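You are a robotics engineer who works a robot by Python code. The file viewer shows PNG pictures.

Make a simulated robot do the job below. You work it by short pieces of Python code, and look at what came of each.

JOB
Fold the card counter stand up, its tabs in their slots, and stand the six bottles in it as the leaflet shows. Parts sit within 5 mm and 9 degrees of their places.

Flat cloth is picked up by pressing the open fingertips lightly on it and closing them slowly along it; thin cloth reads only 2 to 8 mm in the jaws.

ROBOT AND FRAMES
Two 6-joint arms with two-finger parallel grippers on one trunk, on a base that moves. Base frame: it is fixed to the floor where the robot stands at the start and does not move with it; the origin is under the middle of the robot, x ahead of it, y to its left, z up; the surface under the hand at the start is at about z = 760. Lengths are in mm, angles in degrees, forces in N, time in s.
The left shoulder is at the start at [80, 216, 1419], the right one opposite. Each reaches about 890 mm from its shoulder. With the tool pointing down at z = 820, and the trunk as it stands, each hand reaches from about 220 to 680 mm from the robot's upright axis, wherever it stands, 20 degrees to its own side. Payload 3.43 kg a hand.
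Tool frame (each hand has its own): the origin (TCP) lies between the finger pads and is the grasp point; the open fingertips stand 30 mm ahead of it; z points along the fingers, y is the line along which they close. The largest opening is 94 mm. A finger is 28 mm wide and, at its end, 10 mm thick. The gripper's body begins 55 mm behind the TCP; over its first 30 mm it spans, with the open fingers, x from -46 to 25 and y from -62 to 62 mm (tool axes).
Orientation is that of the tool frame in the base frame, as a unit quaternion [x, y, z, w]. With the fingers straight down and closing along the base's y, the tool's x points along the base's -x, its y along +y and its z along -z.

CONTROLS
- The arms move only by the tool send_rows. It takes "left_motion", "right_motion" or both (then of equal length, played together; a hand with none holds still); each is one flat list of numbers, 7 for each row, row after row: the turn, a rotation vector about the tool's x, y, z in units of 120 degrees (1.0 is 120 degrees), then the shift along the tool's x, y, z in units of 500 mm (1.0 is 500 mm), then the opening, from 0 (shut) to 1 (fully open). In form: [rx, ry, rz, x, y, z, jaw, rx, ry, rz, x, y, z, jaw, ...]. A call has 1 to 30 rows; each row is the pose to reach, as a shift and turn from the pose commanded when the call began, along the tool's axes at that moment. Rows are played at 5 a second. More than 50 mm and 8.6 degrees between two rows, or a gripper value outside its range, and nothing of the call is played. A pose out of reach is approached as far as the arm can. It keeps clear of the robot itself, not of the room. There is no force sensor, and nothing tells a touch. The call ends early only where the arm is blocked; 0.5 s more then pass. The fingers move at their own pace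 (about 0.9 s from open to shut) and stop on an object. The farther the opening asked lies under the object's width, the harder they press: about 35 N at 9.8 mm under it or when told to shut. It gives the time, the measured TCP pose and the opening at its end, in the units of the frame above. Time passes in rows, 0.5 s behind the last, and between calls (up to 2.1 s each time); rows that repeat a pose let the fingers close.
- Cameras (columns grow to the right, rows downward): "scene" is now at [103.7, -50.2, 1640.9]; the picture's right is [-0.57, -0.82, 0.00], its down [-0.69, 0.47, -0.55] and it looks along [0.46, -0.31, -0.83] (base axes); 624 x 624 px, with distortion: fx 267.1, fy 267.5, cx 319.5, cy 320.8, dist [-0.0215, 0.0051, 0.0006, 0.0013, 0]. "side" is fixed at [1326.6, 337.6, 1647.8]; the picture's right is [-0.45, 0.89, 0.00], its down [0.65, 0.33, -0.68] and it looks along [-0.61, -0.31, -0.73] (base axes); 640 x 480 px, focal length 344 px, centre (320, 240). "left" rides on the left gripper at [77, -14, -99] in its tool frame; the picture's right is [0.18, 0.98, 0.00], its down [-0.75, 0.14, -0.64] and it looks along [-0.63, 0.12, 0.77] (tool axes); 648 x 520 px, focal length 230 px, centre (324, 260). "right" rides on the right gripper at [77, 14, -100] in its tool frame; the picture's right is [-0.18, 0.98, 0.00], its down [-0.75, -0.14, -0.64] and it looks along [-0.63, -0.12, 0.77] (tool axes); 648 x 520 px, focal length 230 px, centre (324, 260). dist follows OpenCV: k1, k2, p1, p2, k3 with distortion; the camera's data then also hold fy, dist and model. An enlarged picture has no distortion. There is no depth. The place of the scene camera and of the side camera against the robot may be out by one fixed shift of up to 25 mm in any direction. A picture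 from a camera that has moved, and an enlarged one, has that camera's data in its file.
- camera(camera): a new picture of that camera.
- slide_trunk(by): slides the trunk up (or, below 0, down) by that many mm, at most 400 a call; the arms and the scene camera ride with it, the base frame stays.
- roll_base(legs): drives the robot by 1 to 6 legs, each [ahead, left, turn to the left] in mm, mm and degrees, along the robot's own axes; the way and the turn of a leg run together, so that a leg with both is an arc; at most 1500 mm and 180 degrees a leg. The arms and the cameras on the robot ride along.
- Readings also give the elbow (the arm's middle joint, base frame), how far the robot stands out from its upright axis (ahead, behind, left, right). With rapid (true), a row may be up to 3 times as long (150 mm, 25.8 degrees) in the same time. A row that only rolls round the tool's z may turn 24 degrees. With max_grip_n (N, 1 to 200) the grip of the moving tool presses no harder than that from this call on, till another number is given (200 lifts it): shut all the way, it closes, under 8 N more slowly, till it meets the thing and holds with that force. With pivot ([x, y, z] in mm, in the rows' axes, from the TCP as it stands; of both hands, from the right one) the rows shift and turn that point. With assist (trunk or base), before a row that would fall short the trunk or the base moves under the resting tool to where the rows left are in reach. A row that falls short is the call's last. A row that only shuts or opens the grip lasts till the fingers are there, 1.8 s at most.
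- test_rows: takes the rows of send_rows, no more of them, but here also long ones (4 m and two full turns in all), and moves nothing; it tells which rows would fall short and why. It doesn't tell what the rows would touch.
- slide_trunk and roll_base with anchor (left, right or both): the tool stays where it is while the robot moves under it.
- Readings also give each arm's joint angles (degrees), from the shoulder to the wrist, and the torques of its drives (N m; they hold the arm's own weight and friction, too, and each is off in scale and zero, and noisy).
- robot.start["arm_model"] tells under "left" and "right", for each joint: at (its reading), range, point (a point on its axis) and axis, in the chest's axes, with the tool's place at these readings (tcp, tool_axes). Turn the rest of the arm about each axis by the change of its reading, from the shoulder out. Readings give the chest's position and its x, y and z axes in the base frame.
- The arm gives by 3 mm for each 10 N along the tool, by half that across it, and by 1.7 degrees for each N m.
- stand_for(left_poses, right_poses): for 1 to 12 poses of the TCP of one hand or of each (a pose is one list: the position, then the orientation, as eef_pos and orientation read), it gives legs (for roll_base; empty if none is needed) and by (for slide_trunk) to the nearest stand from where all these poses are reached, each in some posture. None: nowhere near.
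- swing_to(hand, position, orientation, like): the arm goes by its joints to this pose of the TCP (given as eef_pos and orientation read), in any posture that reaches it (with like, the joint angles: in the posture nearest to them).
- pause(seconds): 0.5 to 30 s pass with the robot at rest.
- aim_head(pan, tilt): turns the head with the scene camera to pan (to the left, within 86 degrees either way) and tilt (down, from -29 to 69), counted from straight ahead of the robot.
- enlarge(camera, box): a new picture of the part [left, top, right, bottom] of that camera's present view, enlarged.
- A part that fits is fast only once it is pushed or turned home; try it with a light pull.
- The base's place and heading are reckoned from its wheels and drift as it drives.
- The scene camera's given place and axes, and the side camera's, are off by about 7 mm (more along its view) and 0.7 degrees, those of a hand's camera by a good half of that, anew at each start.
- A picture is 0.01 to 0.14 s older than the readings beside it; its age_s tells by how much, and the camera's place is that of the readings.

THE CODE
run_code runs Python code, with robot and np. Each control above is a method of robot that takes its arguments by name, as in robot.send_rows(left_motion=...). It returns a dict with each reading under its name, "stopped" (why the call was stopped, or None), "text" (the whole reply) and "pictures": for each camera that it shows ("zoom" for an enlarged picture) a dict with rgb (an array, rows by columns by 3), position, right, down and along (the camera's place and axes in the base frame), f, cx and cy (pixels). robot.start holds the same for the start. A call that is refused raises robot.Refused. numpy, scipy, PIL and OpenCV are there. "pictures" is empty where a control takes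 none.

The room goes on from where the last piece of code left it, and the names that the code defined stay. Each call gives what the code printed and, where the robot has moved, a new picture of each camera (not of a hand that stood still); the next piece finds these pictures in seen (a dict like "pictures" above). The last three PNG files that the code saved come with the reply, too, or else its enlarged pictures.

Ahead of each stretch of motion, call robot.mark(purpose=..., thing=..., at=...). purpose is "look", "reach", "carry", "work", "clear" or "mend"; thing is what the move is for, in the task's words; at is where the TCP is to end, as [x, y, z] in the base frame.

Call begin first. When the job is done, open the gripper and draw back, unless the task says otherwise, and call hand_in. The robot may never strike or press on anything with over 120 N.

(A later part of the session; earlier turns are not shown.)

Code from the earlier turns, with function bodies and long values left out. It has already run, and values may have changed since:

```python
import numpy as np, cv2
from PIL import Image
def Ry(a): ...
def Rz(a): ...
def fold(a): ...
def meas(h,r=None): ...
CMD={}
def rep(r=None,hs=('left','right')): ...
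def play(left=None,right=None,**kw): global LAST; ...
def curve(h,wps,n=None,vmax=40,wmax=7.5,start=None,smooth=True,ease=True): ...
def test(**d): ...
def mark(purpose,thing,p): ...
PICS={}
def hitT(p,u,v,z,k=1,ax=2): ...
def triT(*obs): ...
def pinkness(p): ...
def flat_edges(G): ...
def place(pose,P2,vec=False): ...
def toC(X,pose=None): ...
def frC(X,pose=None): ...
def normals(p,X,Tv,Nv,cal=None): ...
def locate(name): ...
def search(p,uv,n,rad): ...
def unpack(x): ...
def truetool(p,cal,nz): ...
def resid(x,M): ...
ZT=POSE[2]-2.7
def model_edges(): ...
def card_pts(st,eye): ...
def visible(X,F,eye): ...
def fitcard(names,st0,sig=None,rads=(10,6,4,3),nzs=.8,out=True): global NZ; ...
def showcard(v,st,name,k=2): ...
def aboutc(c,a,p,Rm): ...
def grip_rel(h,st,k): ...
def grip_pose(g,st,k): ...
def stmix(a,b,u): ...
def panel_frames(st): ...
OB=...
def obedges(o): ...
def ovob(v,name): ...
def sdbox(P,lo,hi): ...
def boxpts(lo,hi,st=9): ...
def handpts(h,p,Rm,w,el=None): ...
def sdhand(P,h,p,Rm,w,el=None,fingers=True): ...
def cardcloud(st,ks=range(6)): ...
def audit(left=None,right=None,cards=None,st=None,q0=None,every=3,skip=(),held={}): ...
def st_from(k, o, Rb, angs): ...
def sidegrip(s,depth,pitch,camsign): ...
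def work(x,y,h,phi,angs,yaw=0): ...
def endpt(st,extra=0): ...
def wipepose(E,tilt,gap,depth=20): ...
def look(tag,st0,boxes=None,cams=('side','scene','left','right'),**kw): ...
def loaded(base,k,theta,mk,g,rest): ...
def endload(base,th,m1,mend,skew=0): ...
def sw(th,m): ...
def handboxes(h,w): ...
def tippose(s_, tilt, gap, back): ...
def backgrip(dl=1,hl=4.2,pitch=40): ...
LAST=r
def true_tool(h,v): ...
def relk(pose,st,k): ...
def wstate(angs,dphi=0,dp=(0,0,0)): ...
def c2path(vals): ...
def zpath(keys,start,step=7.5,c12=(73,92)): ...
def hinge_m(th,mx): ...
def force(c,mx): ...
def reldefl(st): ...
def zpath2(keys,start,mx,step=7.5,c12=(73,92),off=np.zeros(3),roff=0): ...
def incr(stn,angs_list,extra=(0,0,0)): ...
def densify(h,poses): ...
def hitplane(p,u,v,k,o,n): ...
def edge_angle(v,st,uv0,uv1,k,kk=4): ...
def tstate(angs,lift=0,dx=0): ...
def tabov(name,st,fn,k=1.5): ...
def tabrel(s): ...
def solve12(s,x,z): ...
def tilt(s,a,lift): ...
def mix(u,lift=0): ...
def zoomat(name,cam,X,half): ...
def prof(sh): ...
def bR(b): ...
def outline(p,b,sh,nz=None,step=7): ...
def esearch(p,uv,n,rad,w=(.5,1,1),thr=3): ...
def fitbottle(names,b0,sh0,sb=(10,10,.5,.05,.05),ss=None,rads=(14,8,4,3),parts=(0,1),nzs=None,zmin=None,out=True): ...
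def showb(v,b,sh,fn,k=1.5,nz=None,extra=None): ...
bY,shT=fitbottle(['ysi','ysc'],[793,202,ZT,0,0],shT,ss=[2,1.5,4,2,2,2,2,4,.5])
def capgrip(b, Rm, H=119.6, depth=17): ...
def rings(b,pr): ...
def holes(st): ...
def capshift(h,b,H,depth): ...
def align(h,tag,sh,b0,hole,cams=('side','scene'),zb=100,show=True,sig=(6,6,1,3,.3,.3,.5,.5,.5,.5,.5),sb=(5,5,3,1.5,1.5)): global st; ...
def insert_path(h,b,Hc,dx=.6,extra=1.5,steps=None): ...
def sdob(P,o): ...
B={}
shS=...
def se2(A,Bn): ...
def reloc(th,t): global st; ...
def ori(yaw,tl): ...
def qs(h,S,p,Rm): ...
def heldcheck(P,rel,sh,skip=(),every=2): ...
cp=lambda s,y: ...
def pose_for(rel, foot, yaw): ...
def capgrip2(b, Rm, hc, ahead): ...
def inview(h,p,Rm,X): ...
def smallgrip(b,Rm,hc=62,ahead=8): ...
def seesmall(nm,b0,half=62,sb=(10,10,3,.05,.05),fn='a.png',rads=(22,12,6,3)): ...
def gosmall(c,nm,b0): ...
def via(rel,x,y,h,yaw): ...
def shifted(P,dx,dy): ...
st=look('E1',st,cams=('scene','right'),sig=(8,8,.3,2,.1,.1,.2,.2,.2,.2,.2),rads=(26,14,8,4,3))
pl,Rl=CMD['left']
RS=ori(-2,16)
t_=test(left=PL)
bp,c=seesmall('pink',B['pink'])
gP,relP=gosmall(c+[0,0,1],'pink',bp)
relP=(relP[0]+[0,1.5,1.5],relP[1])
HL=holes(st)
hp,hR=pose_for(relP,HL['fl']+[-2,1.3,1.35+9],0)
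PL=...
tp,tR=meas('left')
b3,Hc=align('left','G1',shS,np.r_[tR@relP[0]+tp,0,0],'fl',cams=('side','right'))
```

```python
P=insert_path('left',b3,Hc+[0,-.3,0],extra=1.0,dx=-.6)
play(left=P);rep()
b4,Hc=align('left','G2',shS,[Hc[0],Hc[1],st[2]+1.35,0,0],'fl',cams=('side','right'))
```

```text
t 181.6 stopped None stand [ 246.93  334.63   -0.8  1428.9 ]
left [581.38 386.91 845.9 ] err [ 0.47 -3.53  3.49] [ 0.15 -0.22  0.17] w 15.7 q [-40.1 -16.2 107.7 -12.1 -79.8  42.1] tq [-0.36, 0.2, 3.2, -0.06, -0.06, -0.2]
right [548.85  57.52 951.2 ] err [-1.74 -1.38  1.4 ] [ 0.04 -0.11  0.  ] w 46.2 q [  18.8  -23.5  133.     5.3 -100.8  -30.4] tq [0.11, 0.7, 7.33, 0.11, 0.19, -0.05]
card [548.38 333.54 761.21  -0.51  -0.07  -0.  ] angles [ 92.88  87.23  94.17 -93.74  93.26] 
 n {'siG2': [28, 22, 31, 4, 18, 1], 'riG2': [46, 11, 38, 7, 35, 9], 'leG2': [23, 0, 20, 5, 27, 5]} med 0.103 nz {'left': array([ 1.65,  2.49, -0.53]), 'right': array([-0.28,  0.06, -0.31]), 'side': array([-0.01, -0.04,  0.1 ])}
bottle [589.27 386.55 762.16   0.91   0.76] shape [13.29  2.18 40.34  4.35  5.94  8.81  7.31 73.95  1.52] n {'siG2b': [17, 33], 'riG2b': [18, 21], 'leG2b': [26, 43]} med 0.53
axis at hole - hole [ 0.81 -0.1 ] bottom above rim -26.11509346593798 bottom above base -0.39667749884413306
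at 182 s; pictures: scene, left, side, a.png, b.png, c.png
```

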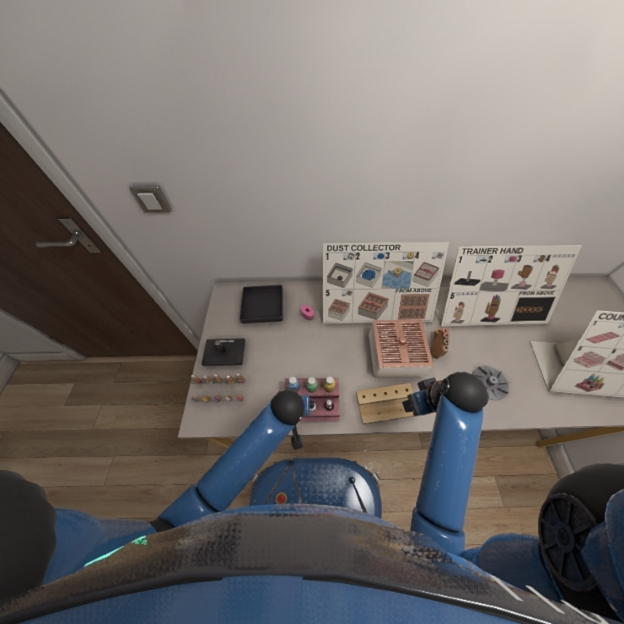

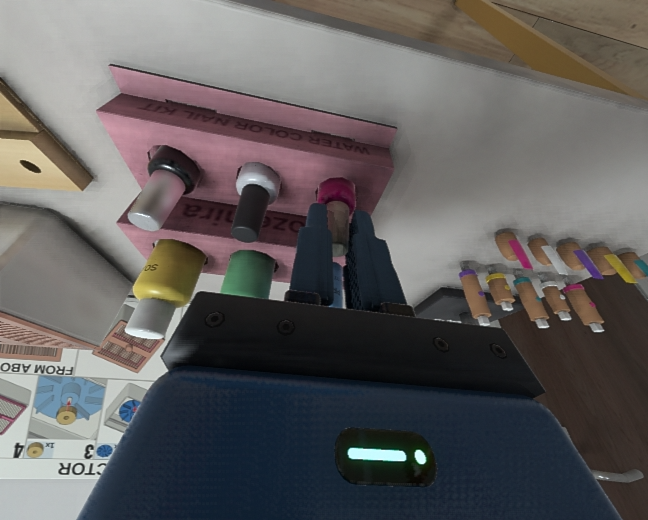

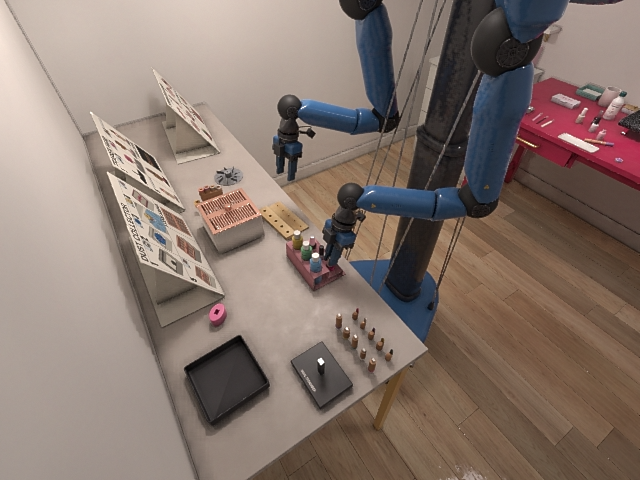

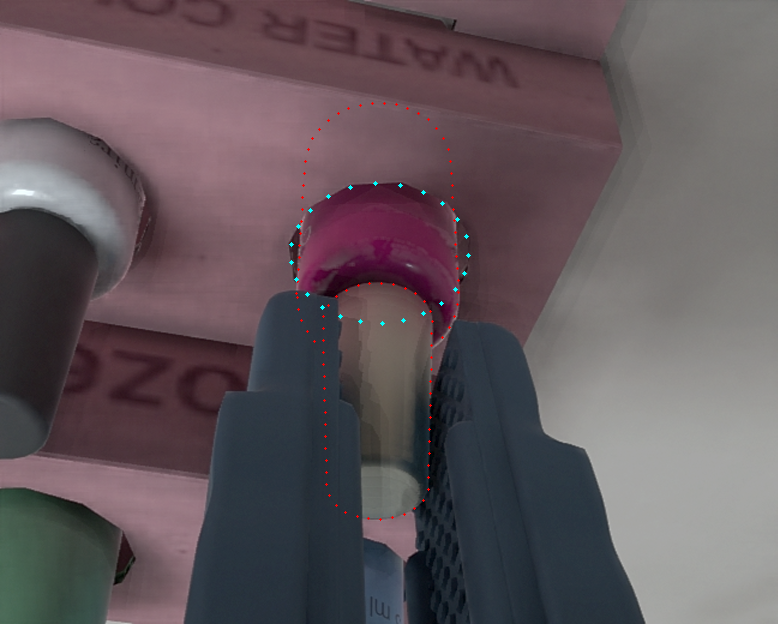

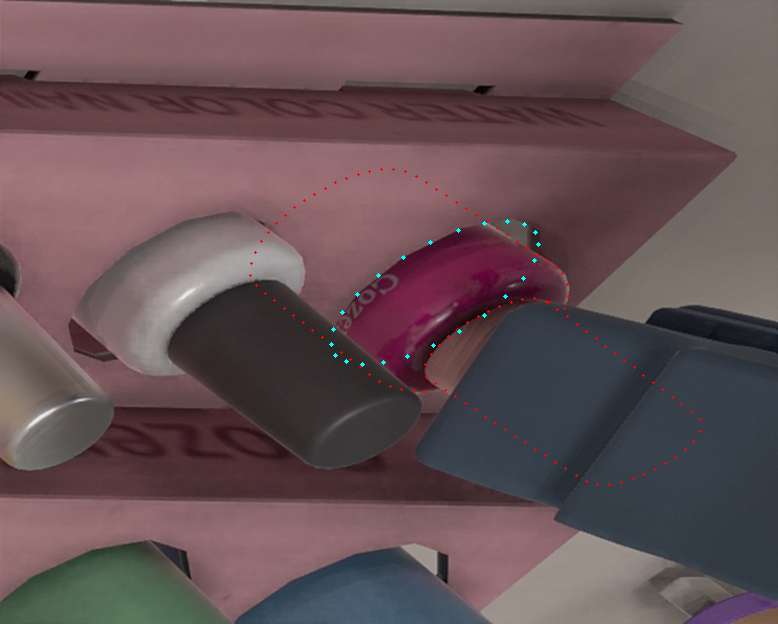

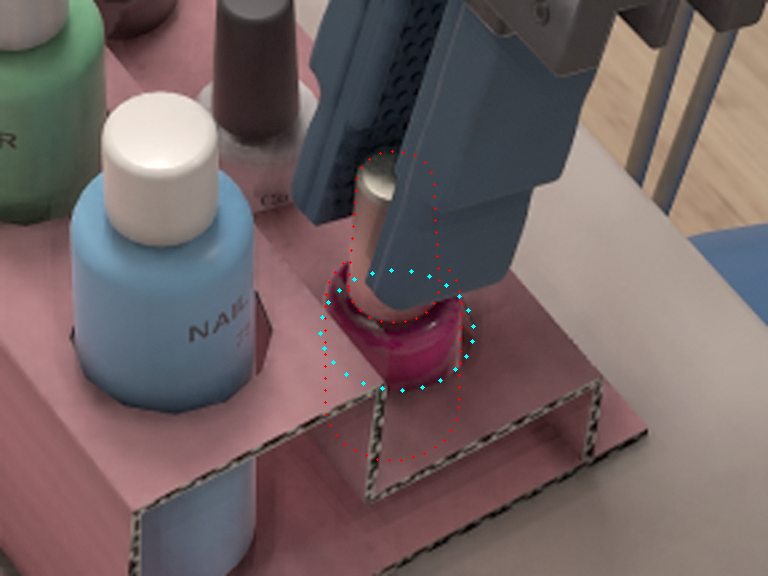

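```python
OB['pink']=('c',*b4[:2],13.4,43);OB['pinkcap']=('c',*b4[:2],8.5,77)
pl,Rl=CMD['left'];end=np.array([585,545,955.])
PL=[(pl+[-2,0,12],Rl,.33),(pl+[-5,0,34],Rl,.33)]
PL+=curve('left',[(pl+[-4,50,78],ori(-3,16),.45),(end,ori(-8,16),.7)],start=PL[-1],vmax=34)
t_=test(left=PL);print(t_[:100]);audit(PL,None,None,every=2);assert t_.startswith('every')
mark('clear','pink bottle',end)
play(left=[(pl,Rl,.33)]);play(left=PL);rep()
st=look('H',st,sig=(3,3,1,2,.3,.3,2,2,2,2,2));HL=holes(st)
print('tab',(Rz(st[3])@Ry(-st[4])).T@(endpt(st,3)-st[:3])-[14.05,0,0])
nom=holes(np.r_[st[:6],90,90,90,-90,90])
for nm,k,sh in(('yellow','br',shT),('green','bm',shT),('blue','bl',shT),('black','fr',shS),('white','fm',shS),('pink','fl',shS)):
    names=[];nzs={}
    for c_,half in(('side',22),('scene',18),('left',50),('right',40)):
        if c_[:2]+'H' not in NZ:continue
        n=nm+c_[:2]+'H';zoomat(n,c_,np.r_[HL[k][:2],ZT+(95 if k[0]=='b' else 52)],half);names.append(n);nzs[n]=NZ[c_[:2]+'H']
    b,_=fitbottle(names,[*HL[k][:2],st[2]+1.35,0,0],sh,sb=(2,2,1.5,.5,.5),nzs=nzs,rads=(14,8,4,3),out=False)
    print(nm,'to hole',(b[:2]-HL[k][:2]).round(1),'to square stand',(b[:2]-nom[k][:2]).round(1),'dz',round(b[2]-st[2]-1.35,1),'tilt',b[3:].round(1))
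for n,f in(('scH','a'),('leH','b'),('siH','c')):Image.fromarray(np.clip(255*(cv2.resize(PICS[n]['rgb'],None,fx=1.4,fy=1.4,interpolation=cv2.INTER_CUBIC)/255.)**.8,0,255).astype('u1')).save(f+'.png')
```

```text
every row is in reach
 0 | l q[-40, -17, 110, -12, -81, 41] e0 pinkcap 3 | r q[18, -23, 133, 5, -101, -30] e0 dust 113 | hh 229 !!
 2 | l q[-37, -18, 117, -10, -86, 37] e0 pinkcap 21 | r q[18, -23, 133, 5, -101, -30] e0 dust 113 | hh 236
 4 | l q[-25, -22, 127, -6, -90, 22] e0 bluecap 49 | r q[18, -23, 133, 5, -101, -30] e0 dust 113 | hh 284
 6 | l q[-9, -24, 132, -1, -92, 3] e0 bluecap 93 | r q[18, -23, 133, 5, -101, -30] e0 dust 113 | hh 309
 8 | l q[2, -24, 133, 3, -93, -9] e0 bluecap 121 | r q[18, -23, 133, 5, -101, -30] e0 dust 113 | hh 294
t 184.8 stopped None stand [ 247.51  334.63   -0.8  1428.7 ]
left [584.76 542.91 955.4 ] err [-0.24 -2.09  0.4 ] [-0.39  0.09  0.  ] w 65.5 q [  1.8 -24.  133.4   2.8 -93.7  -8.2] tq [-1.03, -0.08, 5.01, -0.11, 0.21, -0.09]
right [549.16  57.59 951.1 ] err [-1.43 -1.31  1.3 ] [0. 0. 0.] w 46.2 q [  18.8  -23.5  133.     5.3 -100.9  -30.4] tq [-0.05, 1.46, 7.54, 0.1, 0.18, 0.03]
card [548.42 333.49 761.16  -0.52  -0.09   0.02] angles [ 92.8   87.3   94.1  -93.73  93.33] 
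 n {'siH': [37, 22, 35, 2, 22, 1], 'scH': [28, 0, 44, 14, 45, 10], 'leH': [48, 7, 29, 14, 33, 9], 'riH': [48, 11, 38, 12, 39, 9]} med 0.095 nz {'left': array([ 1.  ,  1.08, -1.61]), 'right': array([-0.34, -0.1 , -0.54]), 'scene': array([-0.34,  0.05,  0.02]), 'side': array([ 0.03, -0.05,  0.11])}
tab [ 1.09  0.   -1.54]
yellow to hole [ 0.3 -0.2] to square stand [-2.6 -0.1] dz -0.0 tilt [ 0.2 -0.2]
green to hole [-0.1 -0.9] to square stand [-3.  -0.9] dz 0.1 tilt [-0.1 -0.2]
blue to hole [1.2 0.3] to square stand [-1.7  0.4] dz 0.2 tilt [ 0.2 -0.1]
black to hole [0.3 1.7] to square stand [-0.1  1.7] dz 0.1 tilt [-0.6  0.3]
white to hole [-1.4  0.5] to square stand [-1.9  0.5] dz 0.3 tilt [-0.   0.1]
pink to hole [0.8 0.2] to square stand [0.3 0.2] dz 0.1 tilt [ 0.6 -0.2]
at 185 s; pictures: scene, left, side, a.png, b.png, c.png
```

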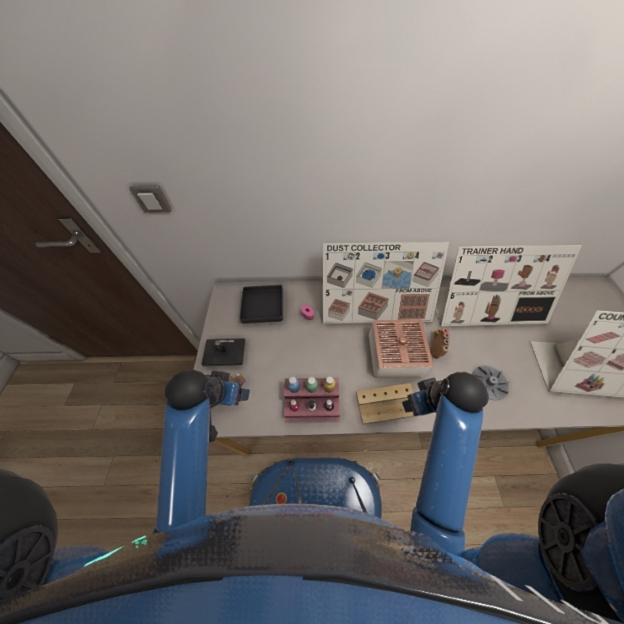

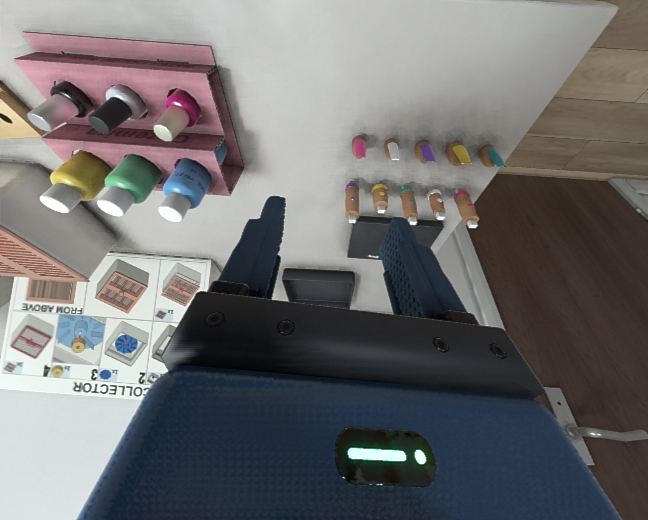

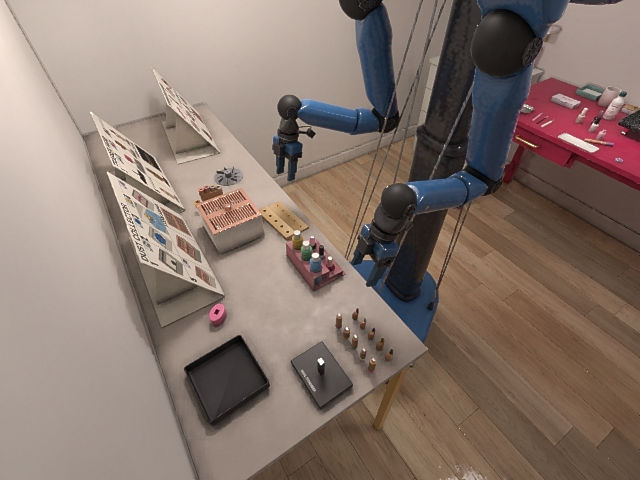

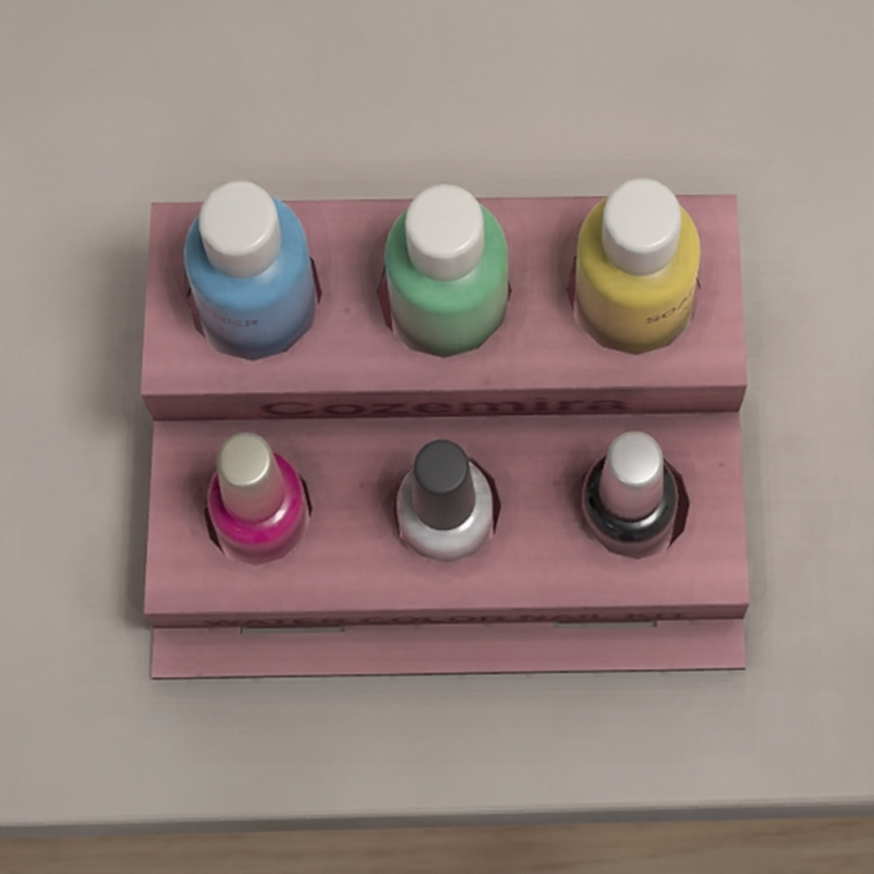

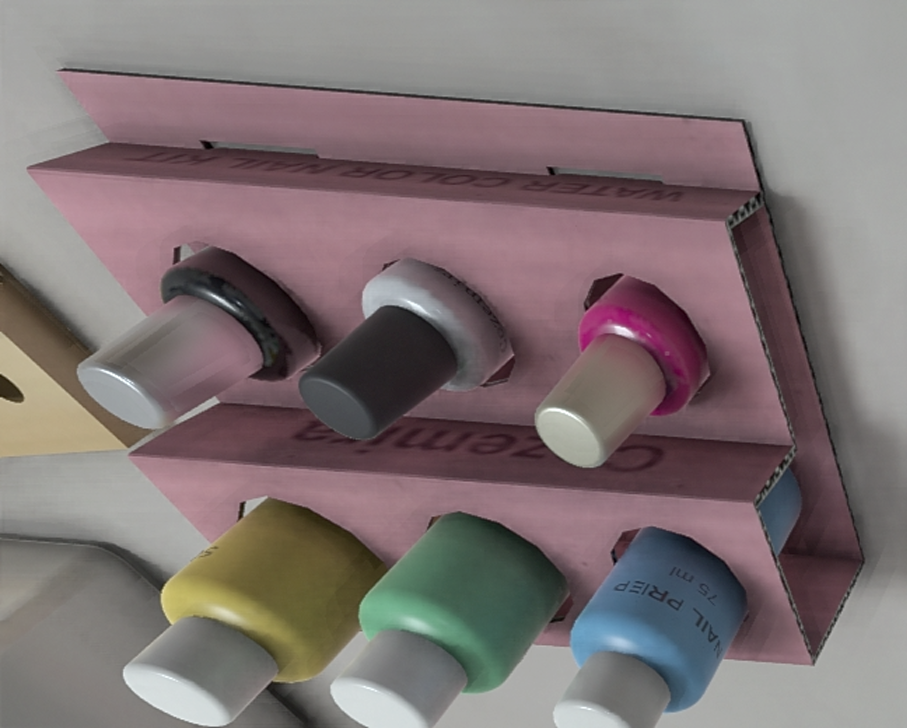

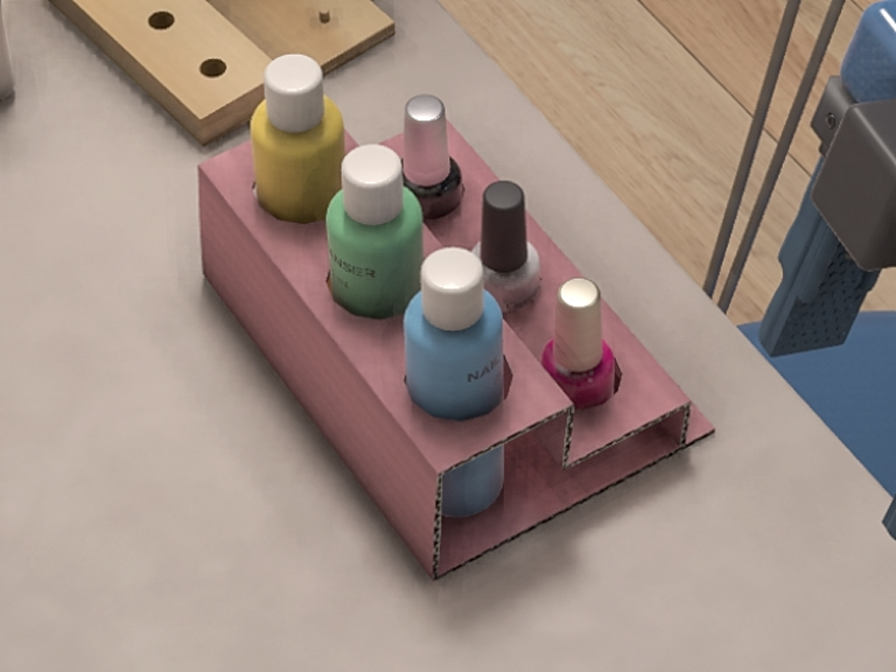

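Request:
hand_in()

```text
Handed in.
```

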